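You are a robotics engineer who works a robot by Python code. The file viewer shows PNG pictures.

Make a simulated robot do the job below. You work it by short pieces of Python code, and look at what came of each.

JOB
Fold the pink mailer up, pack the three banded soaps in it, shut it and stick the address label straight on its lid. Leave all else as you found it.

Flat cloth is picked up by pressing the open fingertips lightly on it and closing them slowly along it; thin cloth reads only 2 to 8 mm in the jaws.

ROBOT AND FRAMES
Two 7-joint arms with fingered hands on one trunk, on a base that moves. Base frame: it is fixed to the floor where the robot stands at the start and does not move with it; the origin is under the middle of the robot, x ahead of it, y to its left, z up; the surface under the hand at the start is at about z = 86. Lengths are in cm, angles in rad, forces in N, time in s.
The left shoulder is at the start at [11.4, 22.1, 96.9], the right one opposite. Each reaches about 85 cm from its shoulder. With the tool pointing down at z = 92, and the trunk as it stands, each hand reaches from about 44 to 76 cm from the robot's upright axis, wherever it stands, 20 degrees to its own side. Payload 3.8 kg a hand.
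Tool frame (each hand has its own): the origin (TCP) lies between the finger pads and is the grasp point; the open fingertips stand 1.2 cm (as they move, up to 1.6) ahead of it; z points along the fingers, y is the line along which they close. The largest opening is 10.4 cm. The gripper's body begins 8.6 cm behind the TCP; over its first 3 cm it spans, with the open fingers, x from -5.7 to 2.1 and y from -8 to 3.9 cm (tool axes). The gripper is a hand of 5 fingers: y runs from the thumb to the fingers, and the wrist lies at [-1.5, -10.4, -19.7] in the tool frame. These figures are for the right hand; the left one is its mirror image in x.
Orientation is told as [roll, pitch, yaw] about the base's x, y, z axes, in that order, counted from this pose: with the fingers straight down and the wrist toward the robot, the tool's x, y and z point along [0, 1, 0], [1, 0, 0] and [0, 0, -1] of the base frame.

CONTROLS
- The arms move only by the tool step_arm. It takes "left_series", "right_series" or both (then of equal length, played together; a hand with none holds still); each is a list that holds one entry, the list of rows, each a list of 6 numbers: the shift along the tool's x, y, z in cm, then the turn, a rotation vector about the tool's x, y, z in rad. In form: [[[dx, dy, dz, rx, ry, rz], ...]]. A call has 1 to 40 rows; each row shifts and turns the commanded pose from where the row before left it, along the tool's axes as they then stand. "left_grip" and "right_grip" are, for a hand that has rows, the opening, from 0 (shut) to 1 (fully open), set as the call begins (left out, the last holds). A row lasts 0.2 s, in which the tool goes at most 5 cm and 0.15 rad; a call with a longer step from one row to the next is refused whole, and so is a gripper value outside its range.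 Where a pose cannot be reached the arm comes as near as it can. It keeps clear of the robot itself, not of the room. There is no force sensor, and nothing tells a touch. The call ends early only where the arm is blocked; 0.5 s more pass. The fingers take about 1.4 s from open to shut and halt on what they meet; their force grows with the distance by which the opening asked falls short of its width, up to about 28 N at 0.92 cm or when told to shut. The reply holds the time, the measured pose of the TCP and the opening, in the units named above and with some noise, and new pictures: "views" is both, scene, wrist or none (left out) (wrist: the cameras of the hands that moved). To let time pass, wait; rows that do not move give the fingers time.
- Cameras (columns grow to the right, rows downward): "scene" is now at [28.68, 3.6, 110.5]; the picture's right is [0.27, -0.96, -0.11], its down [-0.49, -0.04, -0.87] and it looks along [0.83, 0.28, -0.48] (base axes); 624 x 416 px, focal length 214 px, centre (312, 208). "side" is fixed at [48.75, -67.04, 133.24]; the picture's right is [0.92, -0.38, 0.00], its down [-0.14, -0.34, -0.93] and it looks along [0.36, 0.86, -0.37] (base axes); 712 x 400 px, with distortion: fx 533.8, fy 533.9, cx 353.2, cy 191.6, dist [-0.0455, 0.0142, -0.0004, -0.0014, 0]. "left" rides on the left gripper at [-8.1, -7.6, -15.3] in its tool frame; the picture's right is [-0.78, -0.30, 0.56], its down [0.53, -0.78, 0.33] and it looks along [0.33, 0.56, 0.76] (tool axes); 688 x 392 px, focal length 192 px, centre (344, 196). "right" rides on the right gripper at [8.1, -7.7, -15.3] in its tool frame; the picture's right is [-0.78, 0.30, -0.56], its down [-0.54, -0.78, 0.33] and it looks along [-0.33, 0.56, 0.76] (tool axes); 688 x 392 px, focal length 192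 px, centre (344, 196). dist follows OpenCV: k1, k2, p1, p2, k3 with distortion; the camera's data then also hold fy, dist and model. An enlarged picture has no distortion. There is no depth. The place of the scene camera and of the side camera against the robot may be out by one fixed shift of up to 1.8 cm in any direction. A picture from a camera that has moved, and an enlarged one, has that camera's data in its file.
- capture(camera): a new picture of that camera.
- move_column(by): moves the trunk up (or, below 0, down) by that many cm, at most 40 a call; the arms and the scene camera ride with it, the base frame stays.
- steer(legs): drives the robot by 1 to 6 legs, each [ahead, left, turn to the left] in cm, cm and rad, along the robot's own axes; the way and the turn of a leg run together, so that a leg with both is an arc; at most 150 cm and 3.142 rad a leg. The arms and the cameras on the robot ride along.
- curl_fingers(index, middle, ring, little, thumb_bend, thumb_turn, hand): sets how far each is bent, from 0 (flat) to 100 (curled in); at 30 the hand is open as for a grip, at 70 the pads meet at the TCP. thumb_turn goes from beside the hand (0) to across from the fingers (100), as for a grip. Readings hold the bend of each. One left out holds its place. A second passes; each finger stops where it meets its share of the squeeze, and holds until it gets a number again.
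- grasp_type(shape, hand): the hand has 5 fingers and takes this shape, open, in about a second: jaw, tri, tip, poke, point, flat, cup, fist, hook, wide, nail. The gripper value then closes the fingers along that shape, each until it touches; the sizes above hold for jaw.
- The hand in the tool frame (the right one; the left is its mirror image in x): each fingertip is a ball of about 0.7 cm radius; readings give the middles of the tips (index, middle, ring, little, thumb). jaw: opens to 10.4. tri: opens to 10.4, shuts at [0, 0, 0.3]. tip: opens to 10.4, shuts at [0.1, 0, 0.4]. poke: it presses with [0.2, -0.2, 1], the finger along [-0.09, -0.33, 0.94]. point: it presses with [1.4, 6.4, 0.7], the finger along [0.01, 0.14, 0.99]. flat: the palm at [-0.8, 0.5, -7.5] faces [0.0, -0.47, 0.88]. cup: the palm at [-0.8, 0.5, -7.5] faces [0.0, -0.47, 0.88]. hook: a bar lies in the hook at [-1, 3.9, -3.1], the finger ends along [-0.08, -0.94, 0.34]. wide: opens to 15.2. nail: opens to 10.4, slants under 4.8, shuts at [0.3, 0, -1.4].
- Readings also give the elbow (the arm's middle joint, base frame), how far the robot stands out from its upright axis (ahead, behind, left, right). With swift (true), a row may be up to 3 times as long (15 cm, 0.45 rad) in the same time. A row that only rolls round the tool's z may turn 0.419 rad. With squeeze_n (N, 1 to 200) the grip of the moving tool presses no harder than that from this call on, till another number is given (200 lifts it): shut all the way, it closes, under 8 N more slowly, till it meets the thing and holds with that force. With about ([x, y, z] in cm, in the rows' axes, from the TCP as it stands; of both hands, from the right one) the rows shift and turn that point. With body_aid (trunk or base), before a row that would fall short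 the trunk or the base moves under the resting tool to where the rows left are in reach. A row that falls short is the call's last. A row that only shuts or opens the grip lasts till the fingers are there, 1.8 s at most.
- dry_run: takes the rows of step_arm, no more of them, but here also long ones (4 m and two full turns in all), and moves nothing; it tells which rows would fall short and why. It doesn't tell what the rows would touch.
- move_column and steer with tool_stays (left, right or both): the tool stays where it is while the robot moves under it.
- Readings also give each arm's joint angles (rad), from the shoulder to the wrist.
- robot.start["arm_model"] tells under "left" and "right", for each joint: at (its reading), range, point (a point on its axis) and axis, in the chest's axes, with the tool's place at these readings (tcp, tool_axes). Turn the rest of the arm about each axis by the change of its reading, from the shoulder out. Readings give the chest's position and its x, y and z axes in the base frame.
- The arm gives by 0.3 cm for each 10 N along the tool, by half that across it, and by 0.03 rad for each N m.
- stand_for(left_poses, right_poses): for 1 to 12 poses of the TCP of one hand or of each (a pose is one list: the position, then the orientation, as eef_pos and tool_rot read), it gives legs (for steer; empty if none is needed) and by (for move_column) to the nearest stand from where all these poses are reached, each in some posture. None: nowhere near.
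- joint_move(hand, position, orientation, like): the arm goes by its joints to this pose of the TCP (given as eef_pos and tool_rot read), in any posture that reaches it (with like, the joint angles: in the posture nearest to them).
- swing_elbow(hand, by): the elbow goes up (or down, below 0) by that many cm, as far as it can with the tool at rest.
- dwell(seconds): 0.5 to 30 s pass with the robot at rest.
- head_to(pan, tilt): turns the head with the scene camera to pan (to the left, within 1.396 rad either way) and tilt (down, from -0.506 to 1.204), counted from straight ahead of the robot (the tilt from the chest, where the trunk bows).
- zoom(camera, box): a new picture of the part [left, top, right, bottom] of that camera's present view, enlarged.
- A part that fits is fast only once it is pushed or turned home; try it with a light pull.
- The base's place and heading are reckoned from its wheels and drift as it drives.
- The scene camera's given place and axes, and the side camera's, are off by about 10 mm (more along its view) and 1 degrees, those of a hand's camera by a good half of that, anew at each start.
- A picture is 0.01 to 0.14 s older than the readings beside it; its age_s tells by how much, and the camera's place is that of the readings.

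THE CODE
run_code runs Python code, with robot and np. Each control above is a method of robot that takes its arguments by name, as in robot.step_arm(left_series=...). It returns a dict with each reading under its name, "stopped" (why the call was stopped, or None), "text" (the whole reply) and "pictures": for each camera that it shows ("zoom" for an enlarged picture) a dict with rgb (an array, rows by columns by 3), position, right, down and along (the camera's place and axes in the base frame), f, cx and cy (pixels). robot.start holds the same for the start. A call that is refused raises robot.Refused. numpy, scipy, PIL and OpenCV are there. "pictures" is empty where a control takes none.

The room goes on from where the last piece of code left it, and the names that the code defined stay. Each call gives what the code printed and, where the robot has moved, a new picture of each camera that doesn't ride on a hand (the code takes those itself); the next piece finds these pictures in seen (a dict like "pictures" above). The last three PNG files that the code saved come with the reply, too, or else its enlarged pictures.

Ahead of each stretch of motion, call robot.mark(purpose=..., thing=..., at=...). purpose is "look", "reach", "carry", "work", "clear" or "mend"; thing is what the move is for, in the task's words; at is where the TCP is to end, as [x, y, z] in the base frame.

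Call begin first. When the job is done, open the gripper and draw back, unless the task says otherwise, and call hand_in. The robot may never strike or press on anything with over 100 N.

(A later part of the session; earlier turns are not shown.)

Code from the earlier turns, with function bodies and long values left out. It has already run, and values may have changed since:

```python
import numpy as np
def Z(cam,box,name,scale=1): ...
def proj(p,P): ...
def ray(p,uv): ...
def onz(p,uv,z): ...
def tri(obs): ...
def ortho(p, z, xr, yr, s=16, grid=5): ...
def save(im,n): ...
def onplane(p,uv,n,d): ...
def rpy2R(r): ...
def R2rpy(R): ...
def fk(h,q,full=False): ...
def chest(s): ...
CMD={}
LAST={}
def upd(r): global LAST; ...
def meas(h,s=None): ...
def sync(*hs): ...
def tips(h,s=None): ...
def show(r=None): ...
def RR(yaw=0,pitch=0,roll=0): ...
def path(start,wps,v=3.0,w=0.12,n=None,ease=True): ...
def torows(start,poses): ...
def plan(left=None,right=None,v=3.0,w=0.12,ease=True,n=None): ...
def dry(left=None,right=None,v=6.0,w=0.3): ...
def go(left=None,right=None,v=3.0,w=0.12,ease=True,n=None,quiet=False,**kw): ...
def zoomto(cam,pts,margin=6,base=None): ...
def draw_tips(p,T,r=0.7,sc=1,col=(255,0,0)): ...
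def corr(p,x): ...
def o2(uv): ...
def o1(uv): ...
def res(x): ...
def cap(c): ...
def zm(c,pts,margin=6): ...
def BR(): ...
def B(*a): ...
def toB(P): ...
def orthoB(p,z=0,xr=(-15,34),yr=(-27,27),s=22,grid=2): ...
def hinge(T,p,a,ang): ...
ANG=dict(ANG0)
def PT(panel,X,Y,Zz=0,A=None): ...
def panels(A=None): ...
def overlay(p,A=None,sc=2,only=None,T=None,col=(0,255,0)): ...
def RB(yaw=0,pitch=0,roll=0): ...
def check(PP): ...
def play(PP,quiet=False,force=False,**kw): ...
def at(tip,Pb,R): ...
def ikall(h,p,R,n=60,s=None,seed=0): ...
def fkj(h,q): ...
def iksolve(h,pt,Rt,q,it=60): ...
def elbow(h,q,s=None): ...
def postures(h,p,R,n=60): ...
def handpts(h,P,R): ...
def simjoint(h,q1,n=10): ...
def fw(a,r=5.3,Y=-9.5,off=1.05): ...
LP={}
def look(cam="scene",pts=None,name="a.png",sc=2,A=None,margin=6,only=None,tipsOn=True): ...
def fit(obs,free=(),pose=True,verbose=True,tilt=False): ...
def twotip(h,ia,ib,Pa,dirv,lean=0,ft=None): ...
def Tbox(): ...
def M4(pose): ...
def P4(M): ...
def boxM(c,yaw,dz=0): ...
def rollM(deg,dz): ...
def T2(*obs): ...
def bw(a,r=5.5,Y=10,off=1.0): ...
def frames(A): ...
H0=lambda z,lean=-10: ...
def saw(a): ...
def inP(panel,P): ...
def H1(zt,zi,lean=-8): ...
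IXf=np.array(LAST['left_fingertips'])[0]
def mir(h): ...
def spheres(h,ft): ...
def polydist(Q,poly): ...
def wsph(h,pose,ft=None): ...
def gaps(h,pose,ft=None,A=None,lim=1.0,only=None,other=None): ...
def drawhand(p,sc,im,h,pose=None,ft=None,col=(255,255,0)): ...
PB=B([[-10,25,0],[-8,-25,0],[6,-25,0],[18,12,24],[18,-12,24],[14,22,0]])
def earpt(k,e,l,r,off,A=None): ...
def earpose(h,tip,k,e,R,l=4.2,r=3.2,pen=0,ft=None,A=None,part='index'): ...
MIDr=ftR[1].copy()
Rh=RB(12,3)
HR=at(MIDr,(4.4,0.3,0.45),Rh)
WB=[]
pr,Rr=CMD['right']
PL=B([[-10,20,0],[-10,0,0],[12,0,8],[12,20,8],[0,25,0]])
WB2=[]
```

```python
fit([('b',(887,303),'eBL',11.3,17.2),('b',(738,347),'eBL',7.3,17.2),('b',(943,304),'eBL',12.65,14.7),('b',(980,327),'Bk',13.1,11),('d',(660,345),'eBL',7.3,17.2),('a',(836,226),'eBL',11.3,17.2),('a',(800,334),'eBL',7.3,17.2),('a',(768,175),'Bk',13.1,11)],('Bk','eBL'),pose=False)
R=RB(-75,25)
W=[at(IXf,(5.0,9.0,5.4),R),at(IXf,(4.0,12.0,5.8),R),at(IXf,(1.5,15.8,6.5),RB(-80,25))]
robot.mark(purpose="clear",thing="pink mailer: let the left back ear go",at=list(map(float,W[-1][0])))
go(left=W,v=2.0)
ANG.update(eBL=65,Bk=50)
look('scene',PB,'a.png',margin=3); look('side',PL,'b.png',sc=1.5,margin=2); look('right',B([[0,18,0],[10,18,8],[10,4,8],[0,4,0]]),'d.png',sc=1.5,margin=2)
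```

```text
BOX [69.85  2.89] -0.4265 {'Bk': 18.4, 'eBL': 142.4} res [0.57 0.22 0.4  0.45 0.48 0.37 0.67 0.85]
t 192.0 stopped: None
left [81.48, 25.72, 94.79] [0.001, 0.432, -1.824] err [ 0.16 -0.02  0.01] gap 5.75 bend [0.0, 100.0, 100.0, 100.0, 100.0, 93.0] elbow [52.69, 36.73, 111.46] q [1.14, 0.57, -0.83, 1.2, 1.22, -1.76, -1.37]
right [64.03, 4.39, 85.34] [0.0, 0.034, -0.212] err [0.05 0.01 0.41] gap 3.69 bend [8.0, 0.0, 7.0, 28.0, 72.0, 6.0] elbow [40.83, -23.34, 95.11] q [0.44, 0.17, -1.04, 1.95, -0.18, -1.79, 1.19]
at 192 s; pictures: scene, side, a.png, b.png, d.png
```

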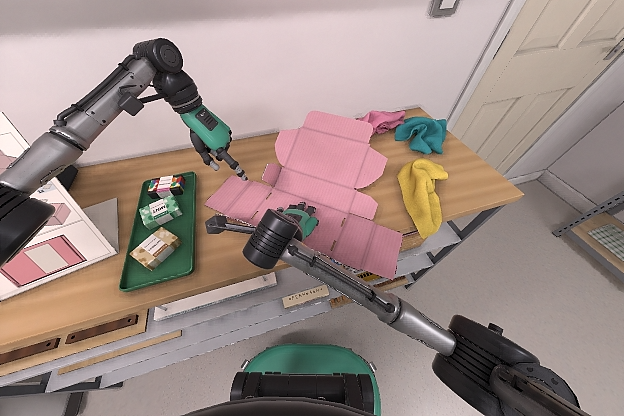

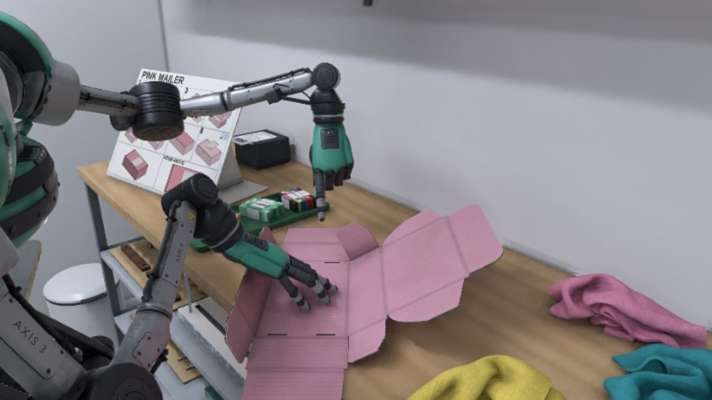

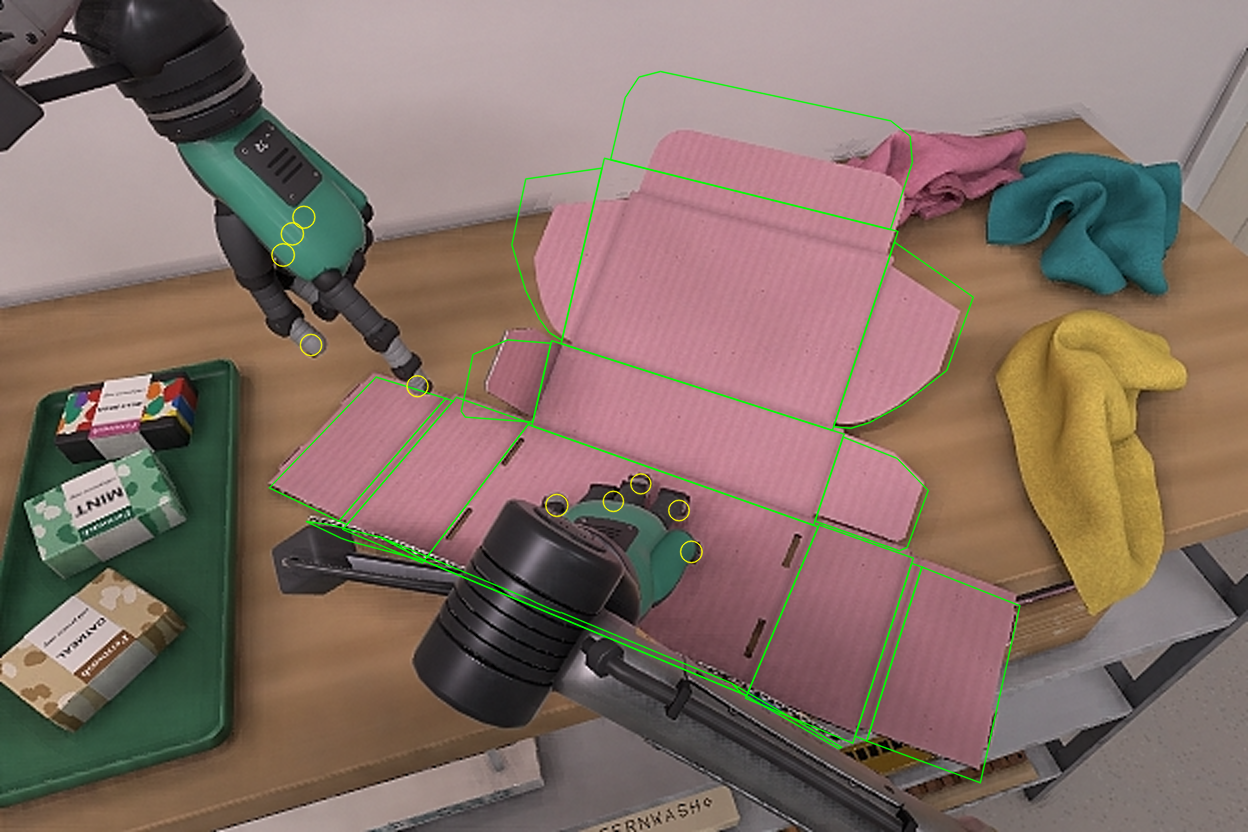

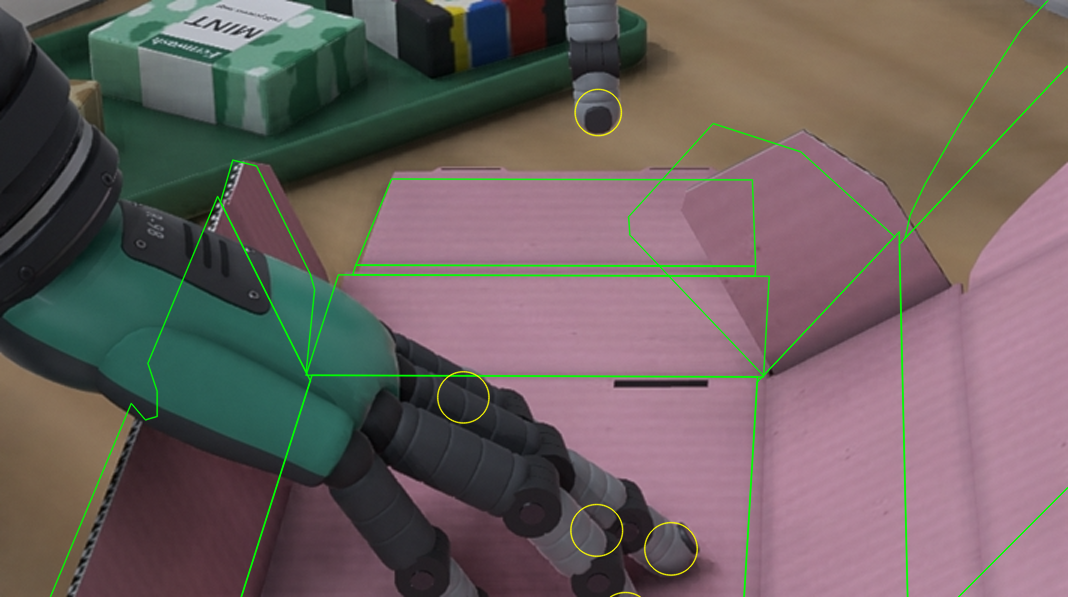

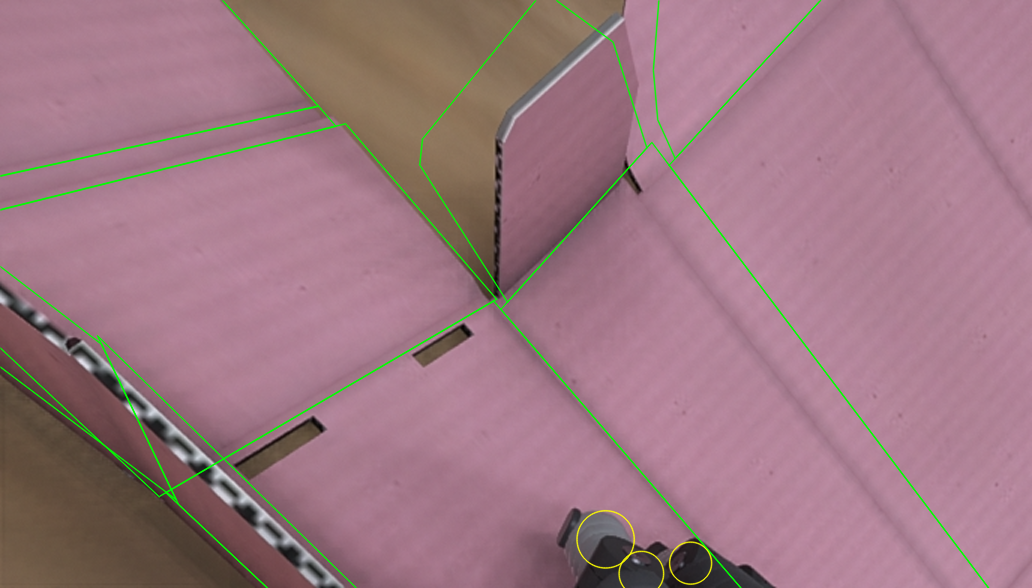

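```python
fit([('b',(803,131),'eBL',11.3,17.2),('b',(686,190),'eBL',7.3,17.2),('b',(886,184),'eBL',12.65,14.7),('b',(960,285),'Bk',13.1,11),('a',(959,313),'wR',23.4,-15.75),('a',(557,204),'wL',23.4,15.75),
 ('b',(661,383),'base',3.5,10.66),('a',(793,550),'base',3.5,-10.66),('a',(755,638),'base',-3.5,-10.66),('a',(459,524),'base',-3.5,10.66),('a',(513,451),'base',3.5,10.66),('b',(137,418),'F',-13.1,-1.05),('b',(240,162),'eFL',-11.3,17.2)],('Bk','eBL','F','eFL'))
WF=[]
for e,l,r_,yw,pt,pen in ((-7,3.3,3.6,-92,24,-0.4),(20,3.5,3.4,-92,24,0.0),(50,4.0,3.2,-90,25,0.0),(80,4.1,3.0,-88,25,0.0),(101,4.1,3.0,-86,25,0.0)):
    R=RB(yw,pt); w0=earpose('left',IXf,'eFL',e,R,l,r_); w=earpose('left',IXf,'eFL',e,R,l,r_,pen=pen); WF.append(w)
    print(e,toB(w[0]+R@IXf).round(2),gaps('left',w0,A=dict(eFL=e),other=('right',meas('right'))))
t0=toB(WF[0][0]+WF[0][1]@IXf)
WF=[at(IXf,(-6,16.3,7.2),RB(-88,25)),at(IXf,(t0[0]-0.6,15.6,6.6),RB(-92,24))]+WF
for w in WF[:3]: print(gaps('left',w,lim=2,other=('right',meas('right'))))
dry(left=WF)
look('left',B([[-8,26,0],[8,26,0],[8,16,0],[-8,16,0]]),'c.png',sc=1.5,margin=1,only=[]); look('side',B([[-8,26,0],[8,26,0],[8,16,0],[-8,16,0]]),'b.png',sc=1.5,margin=1,only=[])
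```

```text
BOX [70.33  2.89] -0.4143 {'Bk': 28.9, 'eBL': 82.1, 'F': 65.3, 'eFL': -10.2} res [0.03 0.05 0.04 0.08 0.1  0.17 0.01 0.06 0.03 0.03 0.07 0.3  0.41]
-7 [-10.96  13.94   1.96] {'eFL:index': 0.02, 'other palm/cam': 11.0}
20 [-8.35 14.85  2.95] {'eFL:index': 0.01, 'other index/thumb': 11.2}
50 [-5.77 14.35  3.91] {'eFL:index': 0.01, 'other index/thumb': 10.0}
80 [-4.36 12.69  4.34] {'eFL:index': 0.02, 'other index/thumb': 8.0}
101 [-4.05 11.15  4.48] {'eFL:index': 0.02, 'other index/thumb': 6.4}
{'other index/thumb': 12.4}
{'eFL:index': 1.61, 'other index/cam': 10.3}
{'eFL:index': 0.16, 'bench:index': 1.64, 'other palm/cam': 10.9}
every row is in reach
left fingertips at the last pose, as now bent (base frame): [[71.2, 14.6, 91.0], [75.9, 21.4, 98.2], [77.3, 20.8, 98.9], [78.5, 20.2, 99.3], [73.4, 21.2, 93.0]]
at 192 s; pictures: scene, side, c.png, b.png
```

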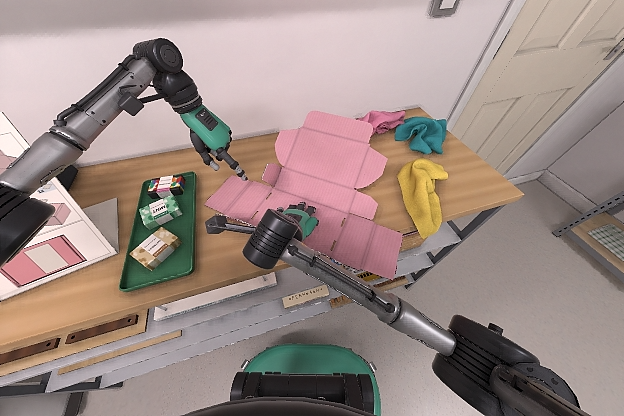

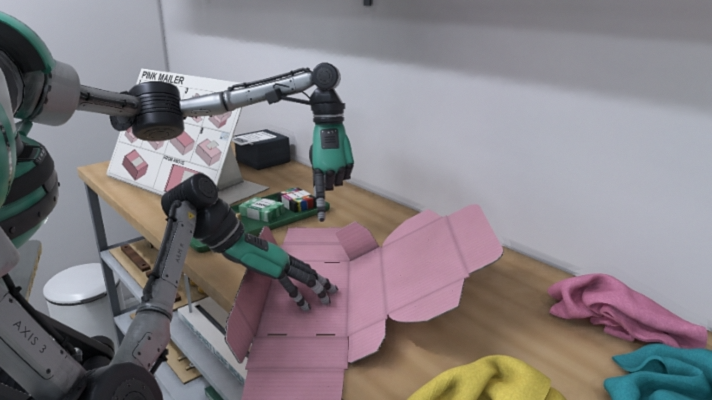

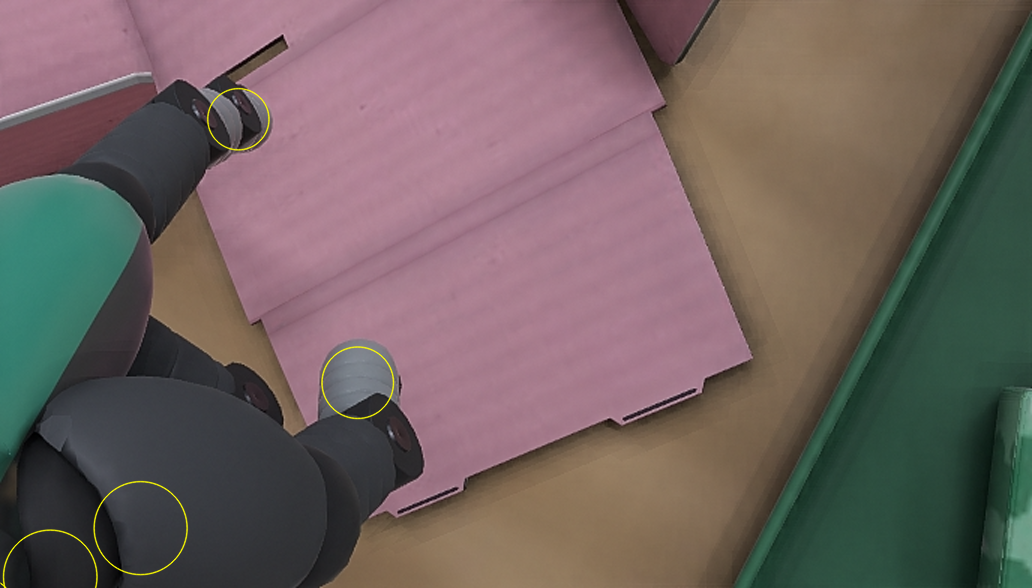

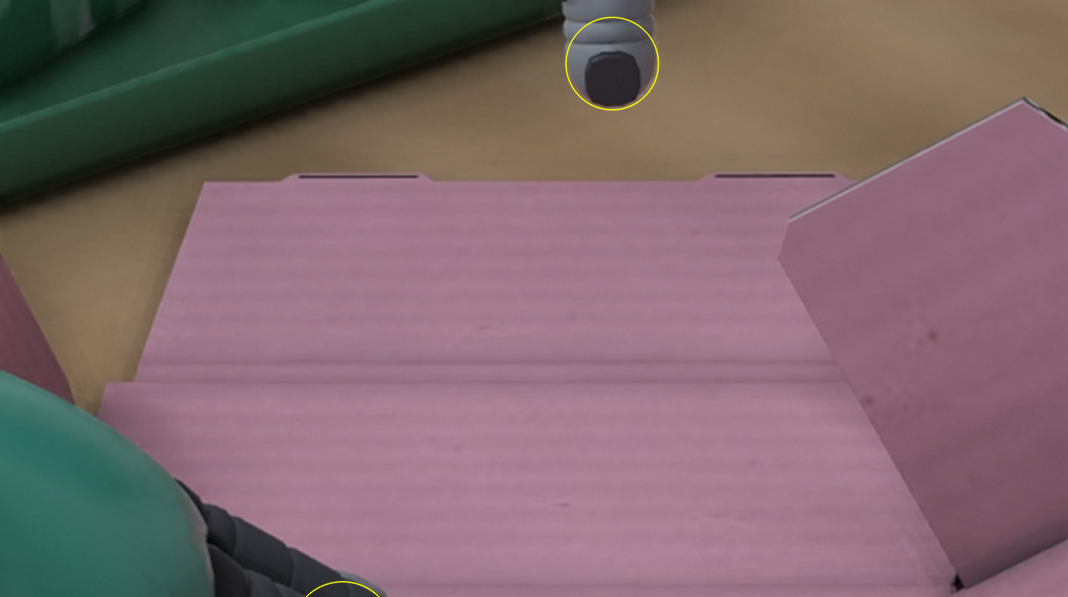

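```python
print(T2(('b',(204,182)),('c',(752,357))),T2(('b',(107,383)),('c',(664,104))),T2(('b',(359,176)),('c',(660,405))),T2(('b',(774,176)),('c',(428,501))))
robot.mark(purpose="work",thing="pink mailer: fold the left front ear in",at=list(map(float,WF[-1][0])))
go(left=WF[:3],v=2.5,w=0.1,quiet=True)
go(left=WF[3:],v=1.5,w=0.1)
ANG.update(eFL=103,F=60)
PL=B([[-12,20,0],[-12,0,5],[12,0,8],[12,20,8],[0,26,0]])
look('scene',PL,'a.png',margin=3); look('side',PL,'b.png',sc=1.5,margin=2); look('right',B([[-10,18,0],[0,18,8],[0,4,8],[-10,4,0]]),'d.png',sc=1.5,margin=2)
```

```text
(array([-6.13, 24.95,  0.12]), array([0.01, 0.01])) (array([-6.83, 18.12, -0.13]), array([0.02, 0.02])) (array([-3.58, 25.19,  0.11]), array([0.04, 0.04])) (array([ 3.4 , 25.21,  0.05]), array([0.05, 0.05]))
t 196.7 stopped: None
left [75.47, 23.39, 92.55] [0.0, 0.436, -1.919] err [-0.03 -0.06 -0.21] gap 6.68 bend [0.0, 100.0, 100.0, 100.0, 100.0, 93.0] elbow [49.09, 40.11, 108.99] q [0.98, 0.69, -0.82, 1.54, 1.25, -1.75, -1.28]
right [64.05, 4.33, 85.24] [0.001, 0.034, -0.214] err [ 0.07 -0.05  0.31] gap 3.65 bend [7.0, 0.0, 7.0, 28.0, 72.0, 6.0] elbow [40.83, -23.34, 95.11] q [0.45, 0.17, -1.04, 1.95, -0.18, -1.79, 1.19]
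at 199 s; pictures: scene, side, a.png, b.png, d.png
```

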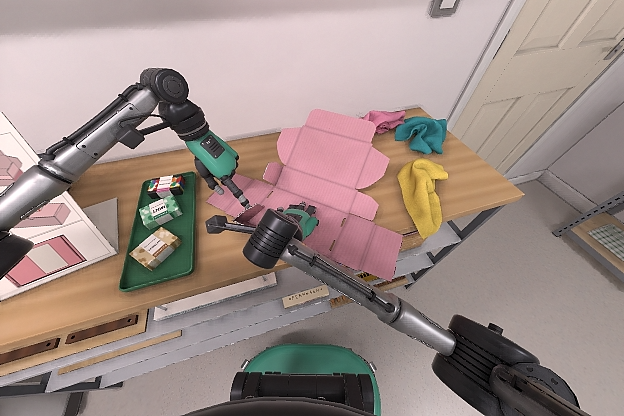

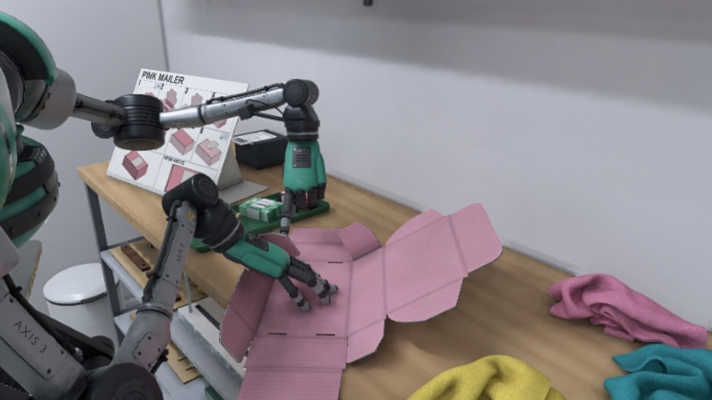

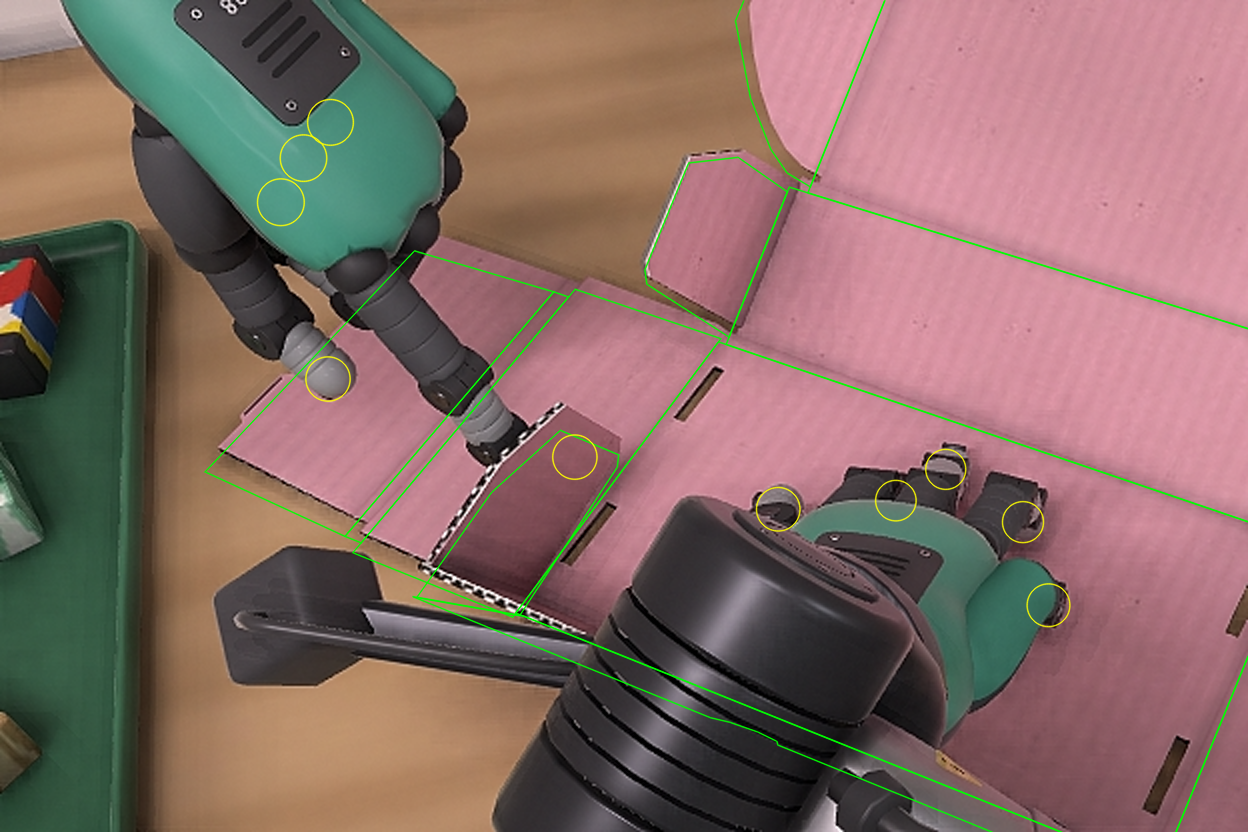

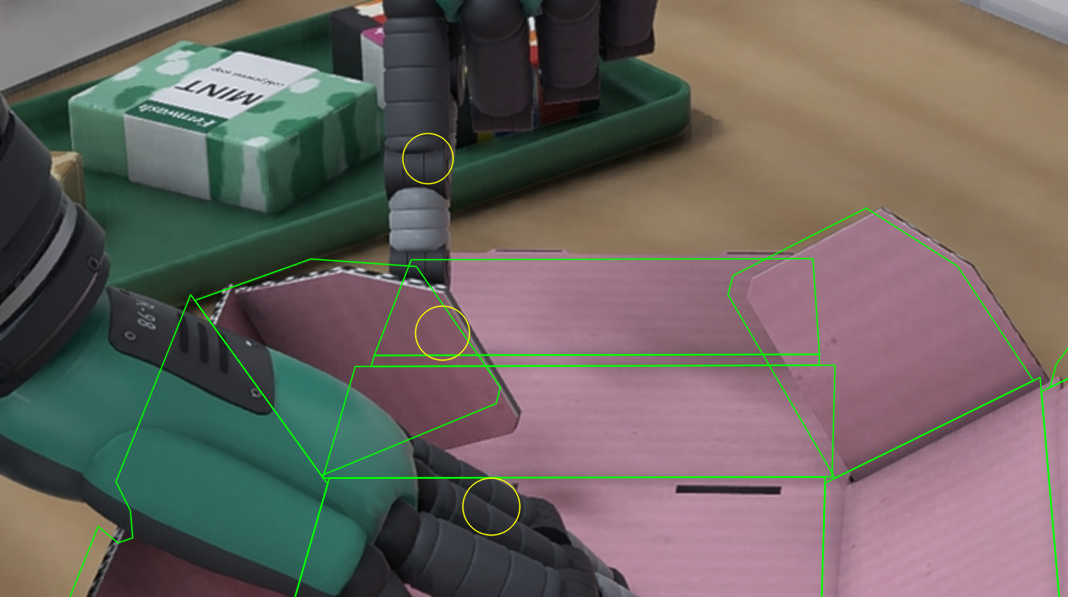

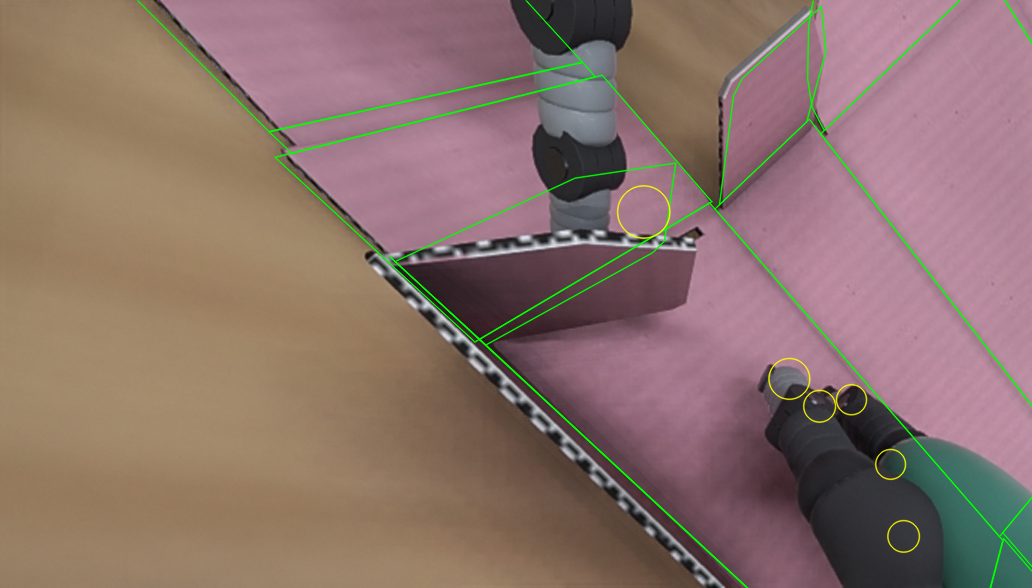

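```python
Rn=RB(-84,0)
Pn=B(0.3,23.8,5.0)
robot.mark(purpose="reach",thing="pink mailer: end of the left side panel",at=list(map(float,B(0.3,23.8,0))))
go(left=[at(IXf,(-4.6,14.8,5.0),RB(-86,25)),at(IXf,(-3.0,17.0,7.6),RB(-85,18)),(Pn,Rn)],v=2.5,w=0.11,quiet=True)
r=upd(robot.grasp_type(shape='nail',hand='left'))
r=go(left=[(B(0.3,23.8,2.0),Rn)],v=0.8,left_grip=0.36)
print(np.array(LAST['left_fingertips']),toB(tips('left')).round(2))
ANG.update(eFL=52,F=65)
PN=B([[-3,19,0],[-3,29,0],[3,29,6],[3,19,6]])
look('scene',PL,'a.png',margin=3); look('left',PN,'c.png',sc=1.5,margin=1); look('right',PN,'d.png',sc=1.5,margin=1)
```

```text
t 202.9 stopped: None
left [80.05, 24.47, 88.36] [-0.002, -0.001, -1.885] err [-0.14 -0.09 -0.07] gap 3.89 bend [68.0, 93.0, 95.0, 96.0, 44.0, 100.0] elbow [51.87, 35.67, 108.86] q [1.03, 0.52, -0.69, 0.9, 1.48, -1.72, -1.69]
right [64.01, 4.49, 85.18] [0.0, 0.038, -0.215] err [0.03 0.11 0.25] gap 3.69 bend [5.0, 0.0, 7.0, 28.0, 72.0, 6.0] elbow [40.83, -23.34, 95.11] q [0.44, 0.17, -1.04, 1.95, -0.18, -1.79, 1.19]
[[-0.17  2.53 -1.42]
 [ 0.86 -0.29 -4.83]
 [ 2.57 -0.72 -5.65]
 [ 3.56 -0.67 -6.14]
 [-0.12 -2.71 -1.49]] [[ 0.3  21.13  3.35]
 [ 1.04 24.04  6.76]
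 [ 2.7  24.64  7.57]
 [ 3.7  24.69  8.06]
 [-0.18 26.35  3.42]]
at 203 s; pictures: scene, side, a.png, c.png, d.png
```

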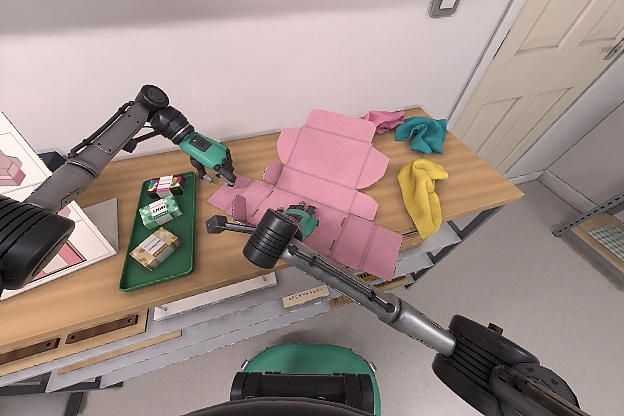

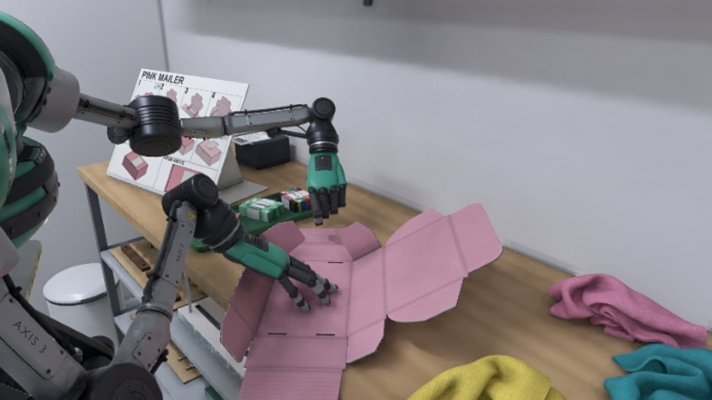

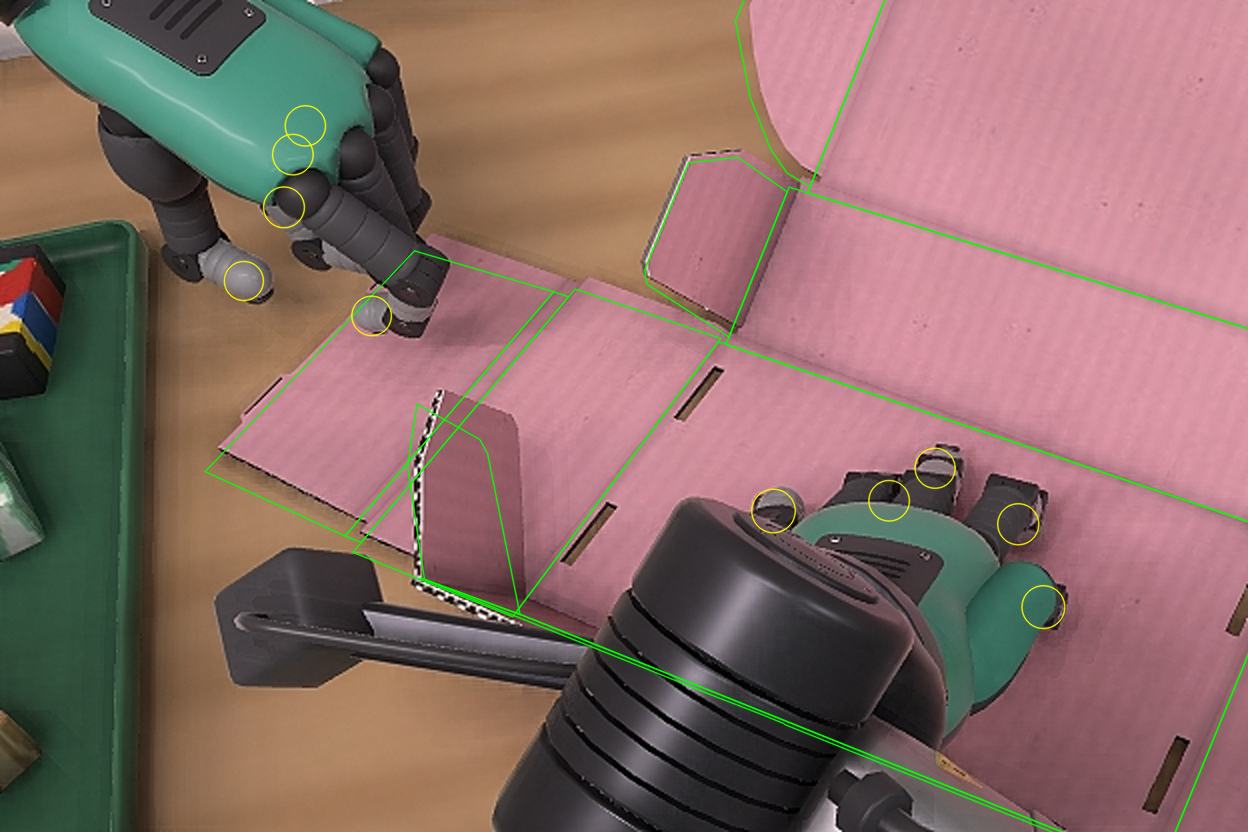

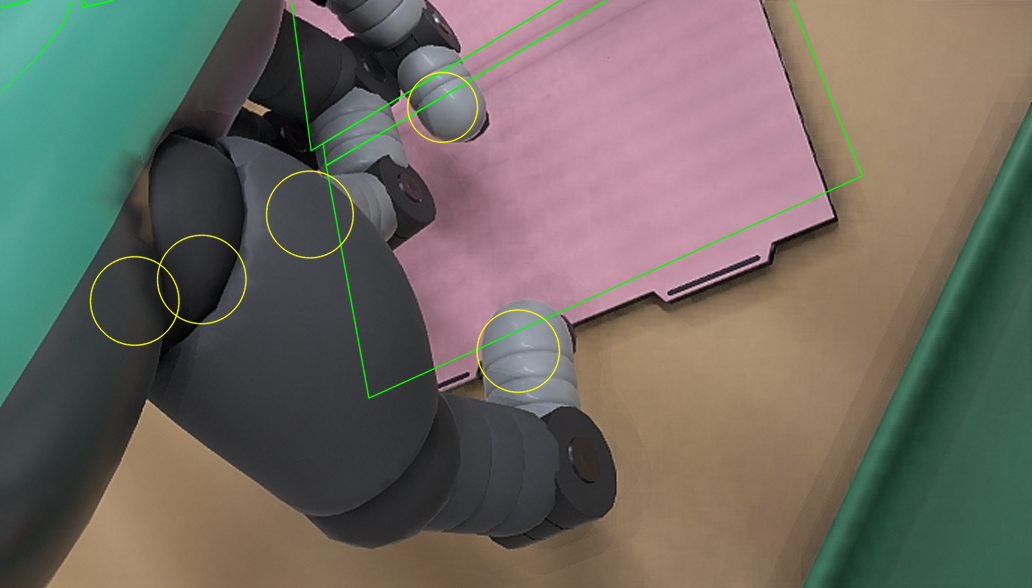

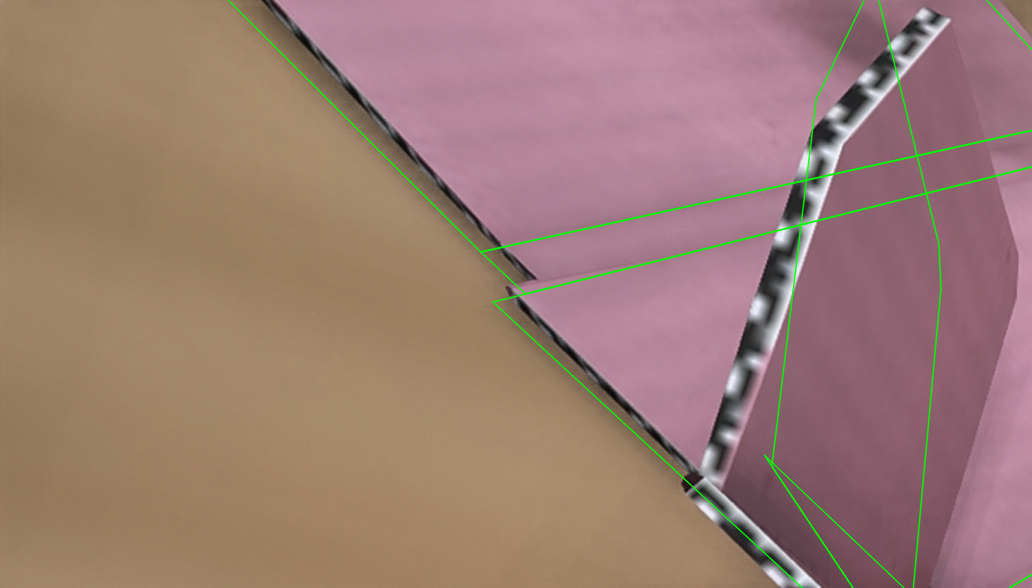

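```python
fit([('a',(699,394),'base',3.5,10.66),('a',(588,534),'base',-3.5,10.66),('a',(1165,776),'base',-3.5,-10.66),('a',(219,448),'iL',-6.05,24.78),('c',(835,216),'iL',-6.05,24.78),('a',(441,391),'eFL',-11.3,17.2),('a',(514,414),'eFL',-7.3,17.2),('a',(413,582),'F',-13.1,11),('d',(935,14),'eFL',-11.3,17.2),('d',(690,483),'F',-13.1,11),('d',(510,289),'oL',-6.8,17.8),('a',(589,278),'oL',6.8,17.8)],('F','eFL','iL'))
pL,RL_=meas('left')
for n,ua,uc in (('thIP',(183,262),(575,462)),('thTip',(246,278),(524,340)),('thNail',(262,299),(560,325)),('ixDIP',(410,322),(432,22)),('corner',(219,448),(835,216))):
    X,e=T2(('a',ua),('c',uc)); print(n,X,e,'tool',((B(X)-pL)@RL_).round(2))
p=zm('scene',B([[0,19,2],[0,30,2],[0,25,7],[0,25,0]]),1); save(overlay(p,None,2,[],T=tips('left')[[0,4]]),'e.png'); LP['e']=(p,2)
```

```text
BOX [70.5   2.91] -0.4432 {'F': 57.4, 'eFL': 63.9, 'iL': -0.9} res [0.09 0.08 0.06 0.19 0.24 0.08 0.18 0.24 0.44 0.2  0.29 0.09]
thIP [-1.77 28.3   3.87] [0.17 0.17] tool [-0.53 -4.83 -1.94]
thTip [-1.15 26.12  3.49] [0.13 0.13] tool [-0.2  -2.59 -1.56]
thNail [-1.27 25.78  2.56] [0.23 0.23] tool [-0.36 -2.27 -0.63]
ixDIP [-0.59 19.21  3.69] [0.2 0.2] tool [-0.53  4.33 -1.75]
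corner [-6.   24.93 -0.14] [0.17 0.17] tool [-5.15 -2.04  2.08]
at 203 s; pictures: e.png
```

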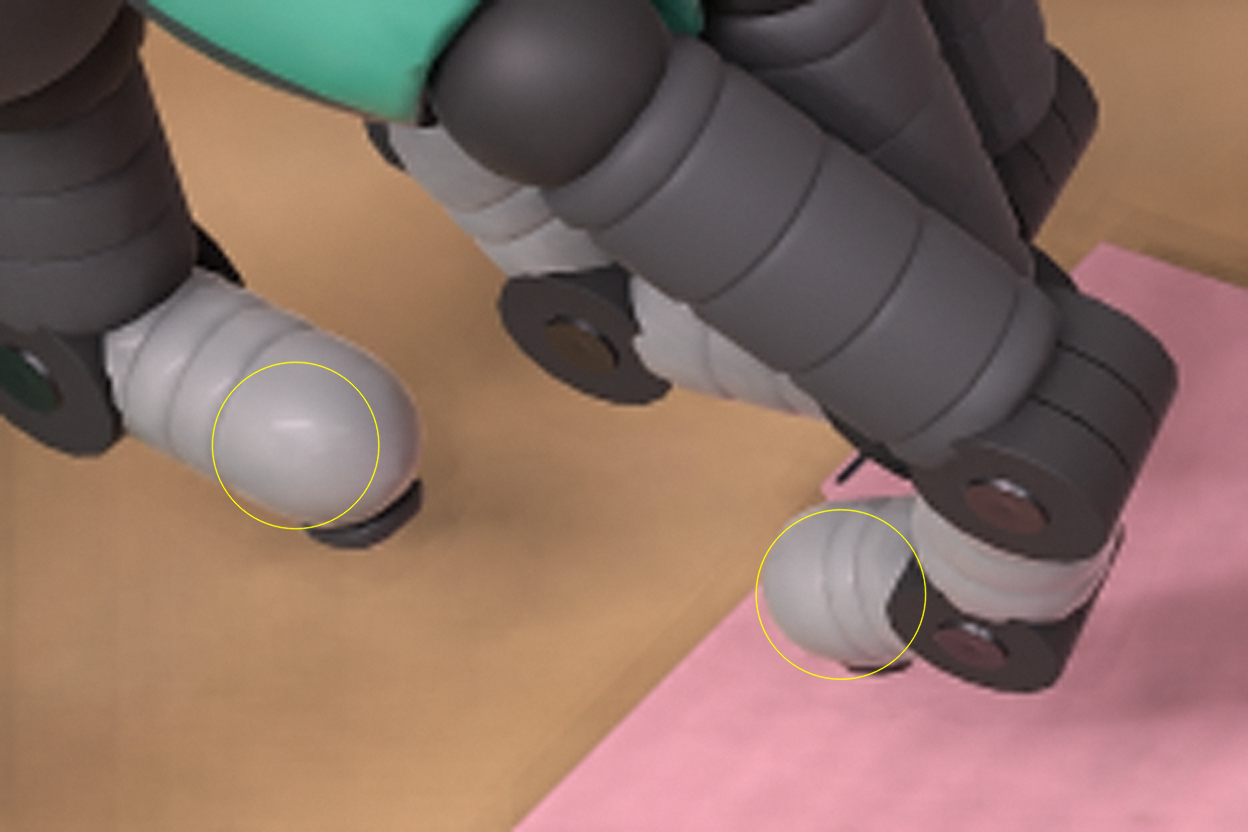

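```python
TH=np.array([-0.12,-2.68,-1.5])
Rn=RB(-88,-7)
robot.mark(purpose="work",thing="pink mailer: lift the left side panel",at=list(map(float,at(TH,(0,24.7,2.2),Rn)[0])))
go(left=[at(TH,(-0.1,26.5,1.3),Rn)],right=[(CMD['right'][0]+[0,0,-0.3],CMD['right'][1])],v=1.0,w=0.06,quiet=True)
go(left=[at(TH,(-0.1,26.3,0.3),Rn)],v=0.4)
print(np.array(LAST['left_fingertips'])[[0,4]],toB(tips('left')).round(2)[[0,4]])
go(left=[at(TH,(-0.1,24.85,0.3),Rn)],v=0.35)
print(np.array(LAST['left_fingertips'])[[0,4]],toB(tips('left')).round(2)[[0,4]])
PN=B([[0,19,0],[0,29,0],[0,25,5],[-6,25,0]])
look('scene',PN,'a.png',margin=1); look('left',PN,'c.png',sc=1.5,margin=1); look('side',PN,'b.png',sc=1.5,margin=1)
```

```text
t 206.3 stopped: None
left [80.69, 24.01, 85.62] [-0.002, -0.121, -1.982] err [ 0.02 -0.04  0.05] gap 3.98 bend [66.0, 93.0, 95.0, 96.0, 44.0, 100.0] elbow [55.72, 30.69, 111.52] q [1.2, 0.33, -0.72, 0.37, 1.46, -1.77, -2.05]
right [63.99, 4.23, 85.09] [0.002, 0.027, -0.218] err [ 0.01 -0.15  0.46] gap 3.63 bend [5.0, 0.0, 7.0, 30.0, 71.0, 5.0] elbow [40.55, -23.4, 95.07] q [0.44, 0.17, -1.04, 1.94, -0.18, -1.78, 1.2]
[[-0.23  2.72 -1.43]
 [-0.15 -2.66 -1.57]] [[ 0.01 20.9   0.94]
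 [-0.09 26.26  0.43]]
t 208.0 stopped: None
left [80.14, 22.93, 85.67] [-0.002, -0.114, -1.981] err [0.09 0.19 0.1 ] gap 3.97 bend [66.0, 93.0, 95.0, 96.0, 43.0, 100.0] elbow [54.43, 32.23, 109.78] q [1.12, 0.37, -0.7, 0.55, 1.48, -1.76, -1.95]
right [64.0, 4.33, 84.98] [0.004, 0.031, -0.22] err [ 0.02 -0.05  0.35] gap 3.69 bend [4.0, 0.0, 7.0, 24.0, 70.0, 3.0] elbow [40.54, -23.16, 95.05] q [0.44, 0.17, -1.04, 1.95, -0.18, -1.78, 1.2]
[[-0.23  2.72 -1.43]
 [-0.19 -2.77 -1.49]] [[-0.03 19.68  0.97]
 [-0.17 25.14  0.41]]
at 208 s; pictures: scene, side, a.png, c.png, b.png
```

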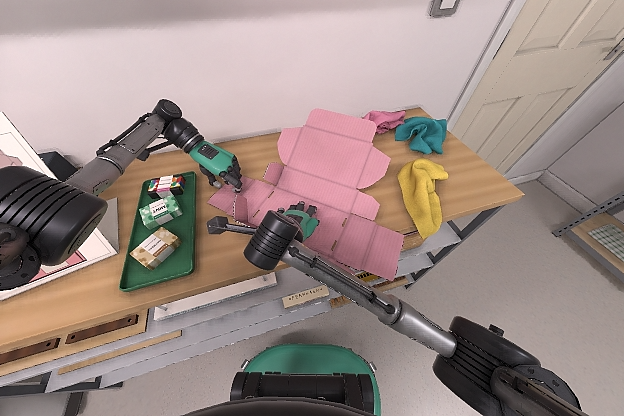

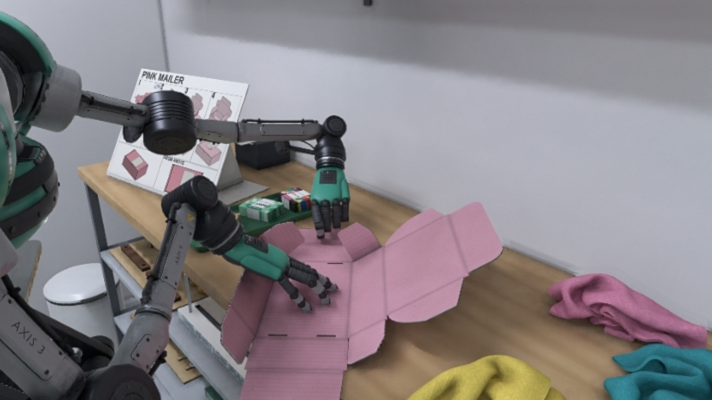

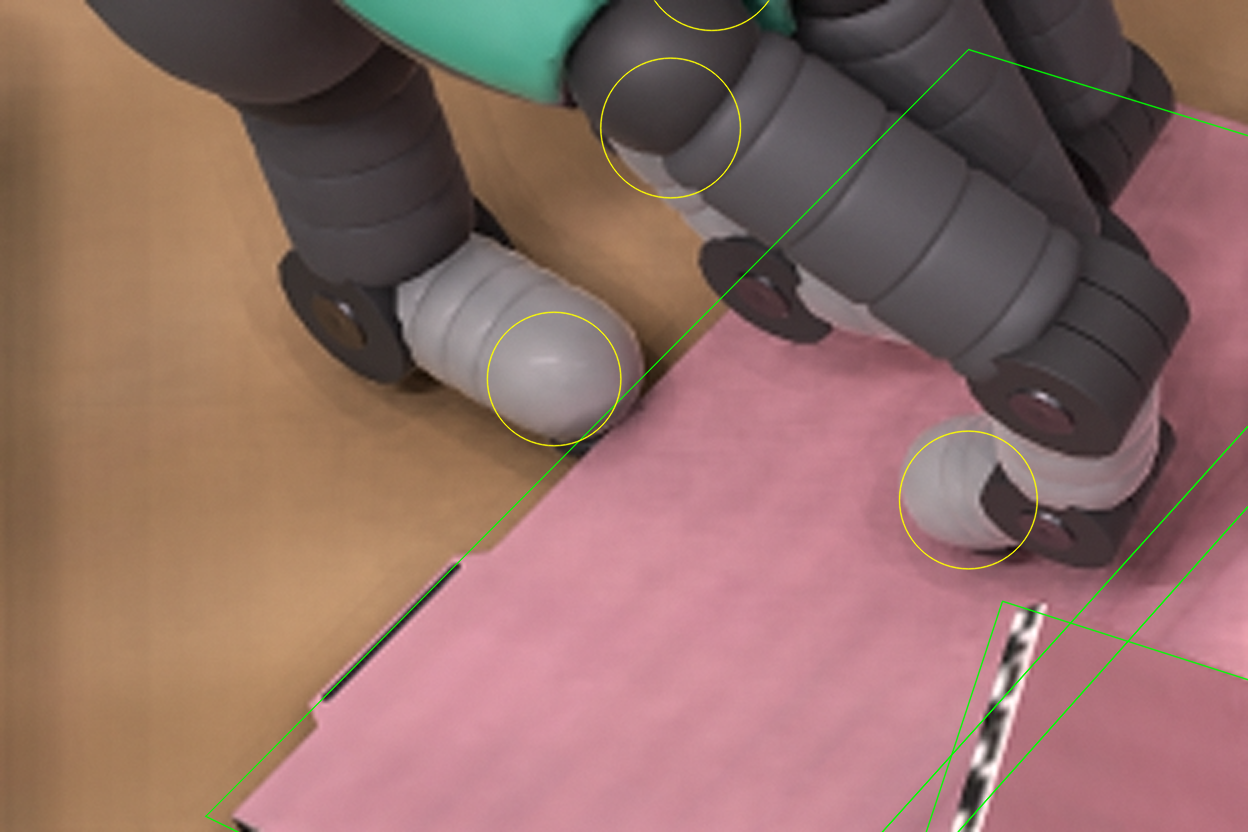

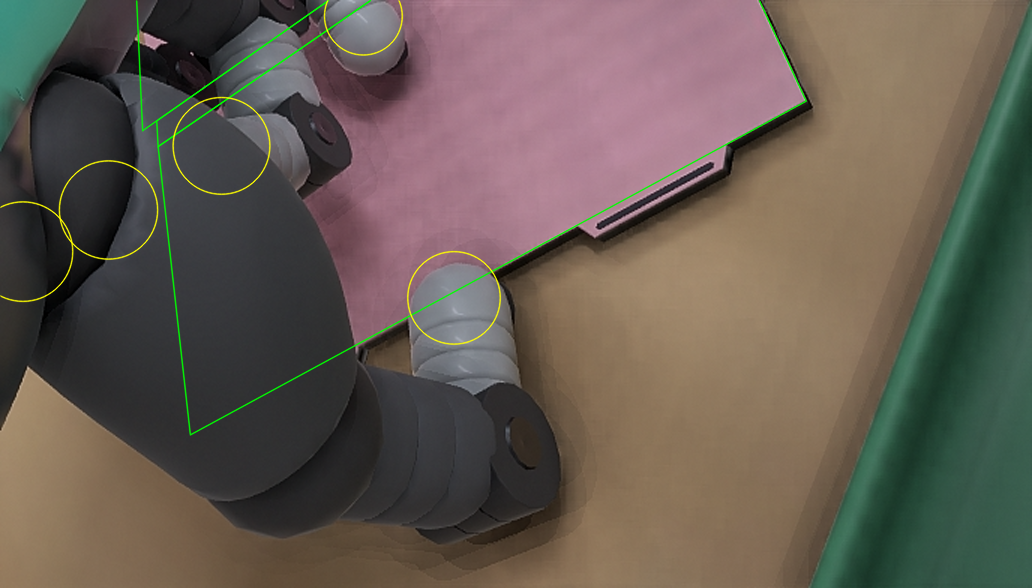

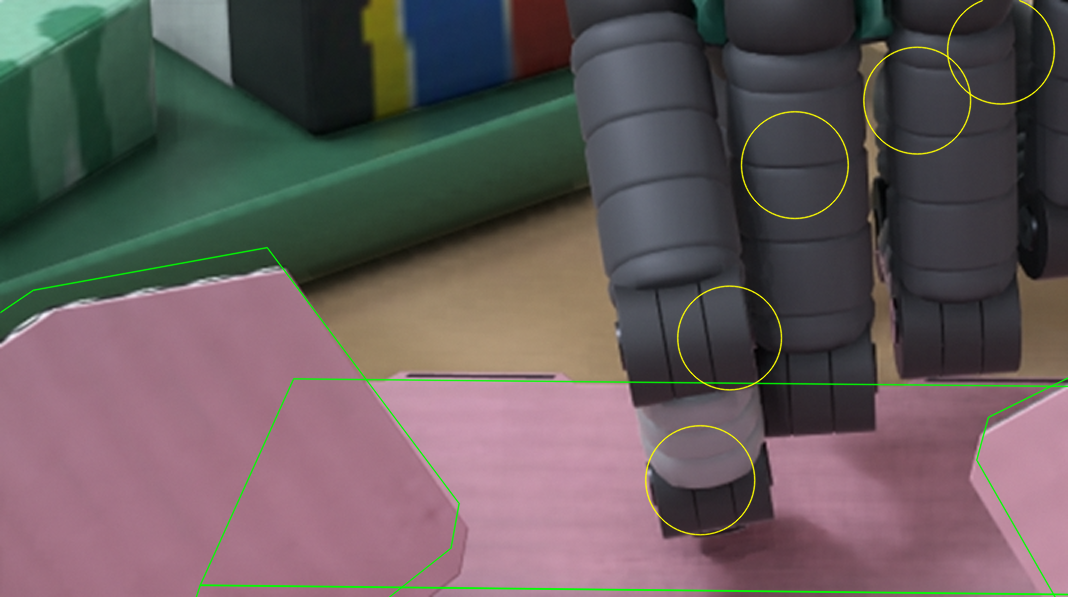

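```python
go(left=[at(TH,(-0.1,24.9,0.9),RB(-88,-6)),at(TH,(-0.1,24.75,2.1),RB(-88,-3))],v=0.4,w=0.05)
print(np.array(LAST['left_fingertips'])[[0,4]],toB(tips('left')).round(2)[[0,4]])
ANG.update(oL=4,sL=3,iL=3)
PN=B([[0,14,0],[0,29,0],[0,25,6],[-7,25,0]])
look('scene',PN,'a.png',margin=1); look('left',PN,'c.png',sc=1.5,margin=1)
```

```text
t 209.7 stopped: None
left [80.18, 22.91, 87.06] [-0.001, -0.052, -1.974] err [ 0.14  0.18 -0.11] gap 3.78 bend [66.0, 93.0, 95.0, 96.0, 45.0, 100.0] elbow [53.1, 33.66, 108.72] q [1.07, 0.44, -0.69, 0.75, 1.46, -1.76, -1.82]
right [64.04, 4.35, 84.98] [0.002, 0.034, -0.222] err [ 0.06 -0.03  0.35] gap 3.74 bend [4.0, 0.0, 7.0, 25.0, 70.0, 2.0] elbow [40.8, -23.06, 94.84] q [0.44, 0.17, -1.04, 1.94, -0.18, -1.78, 1.2]
[[-0.23  2.72 -1.43]
 [-0.26 -2.66 -1.51]] [[ 0.04 19.57  2.2 ]
 [-0.21 24.94  2.  ]]
at 210 s; pictures: scene, side, a.png, c.png
```

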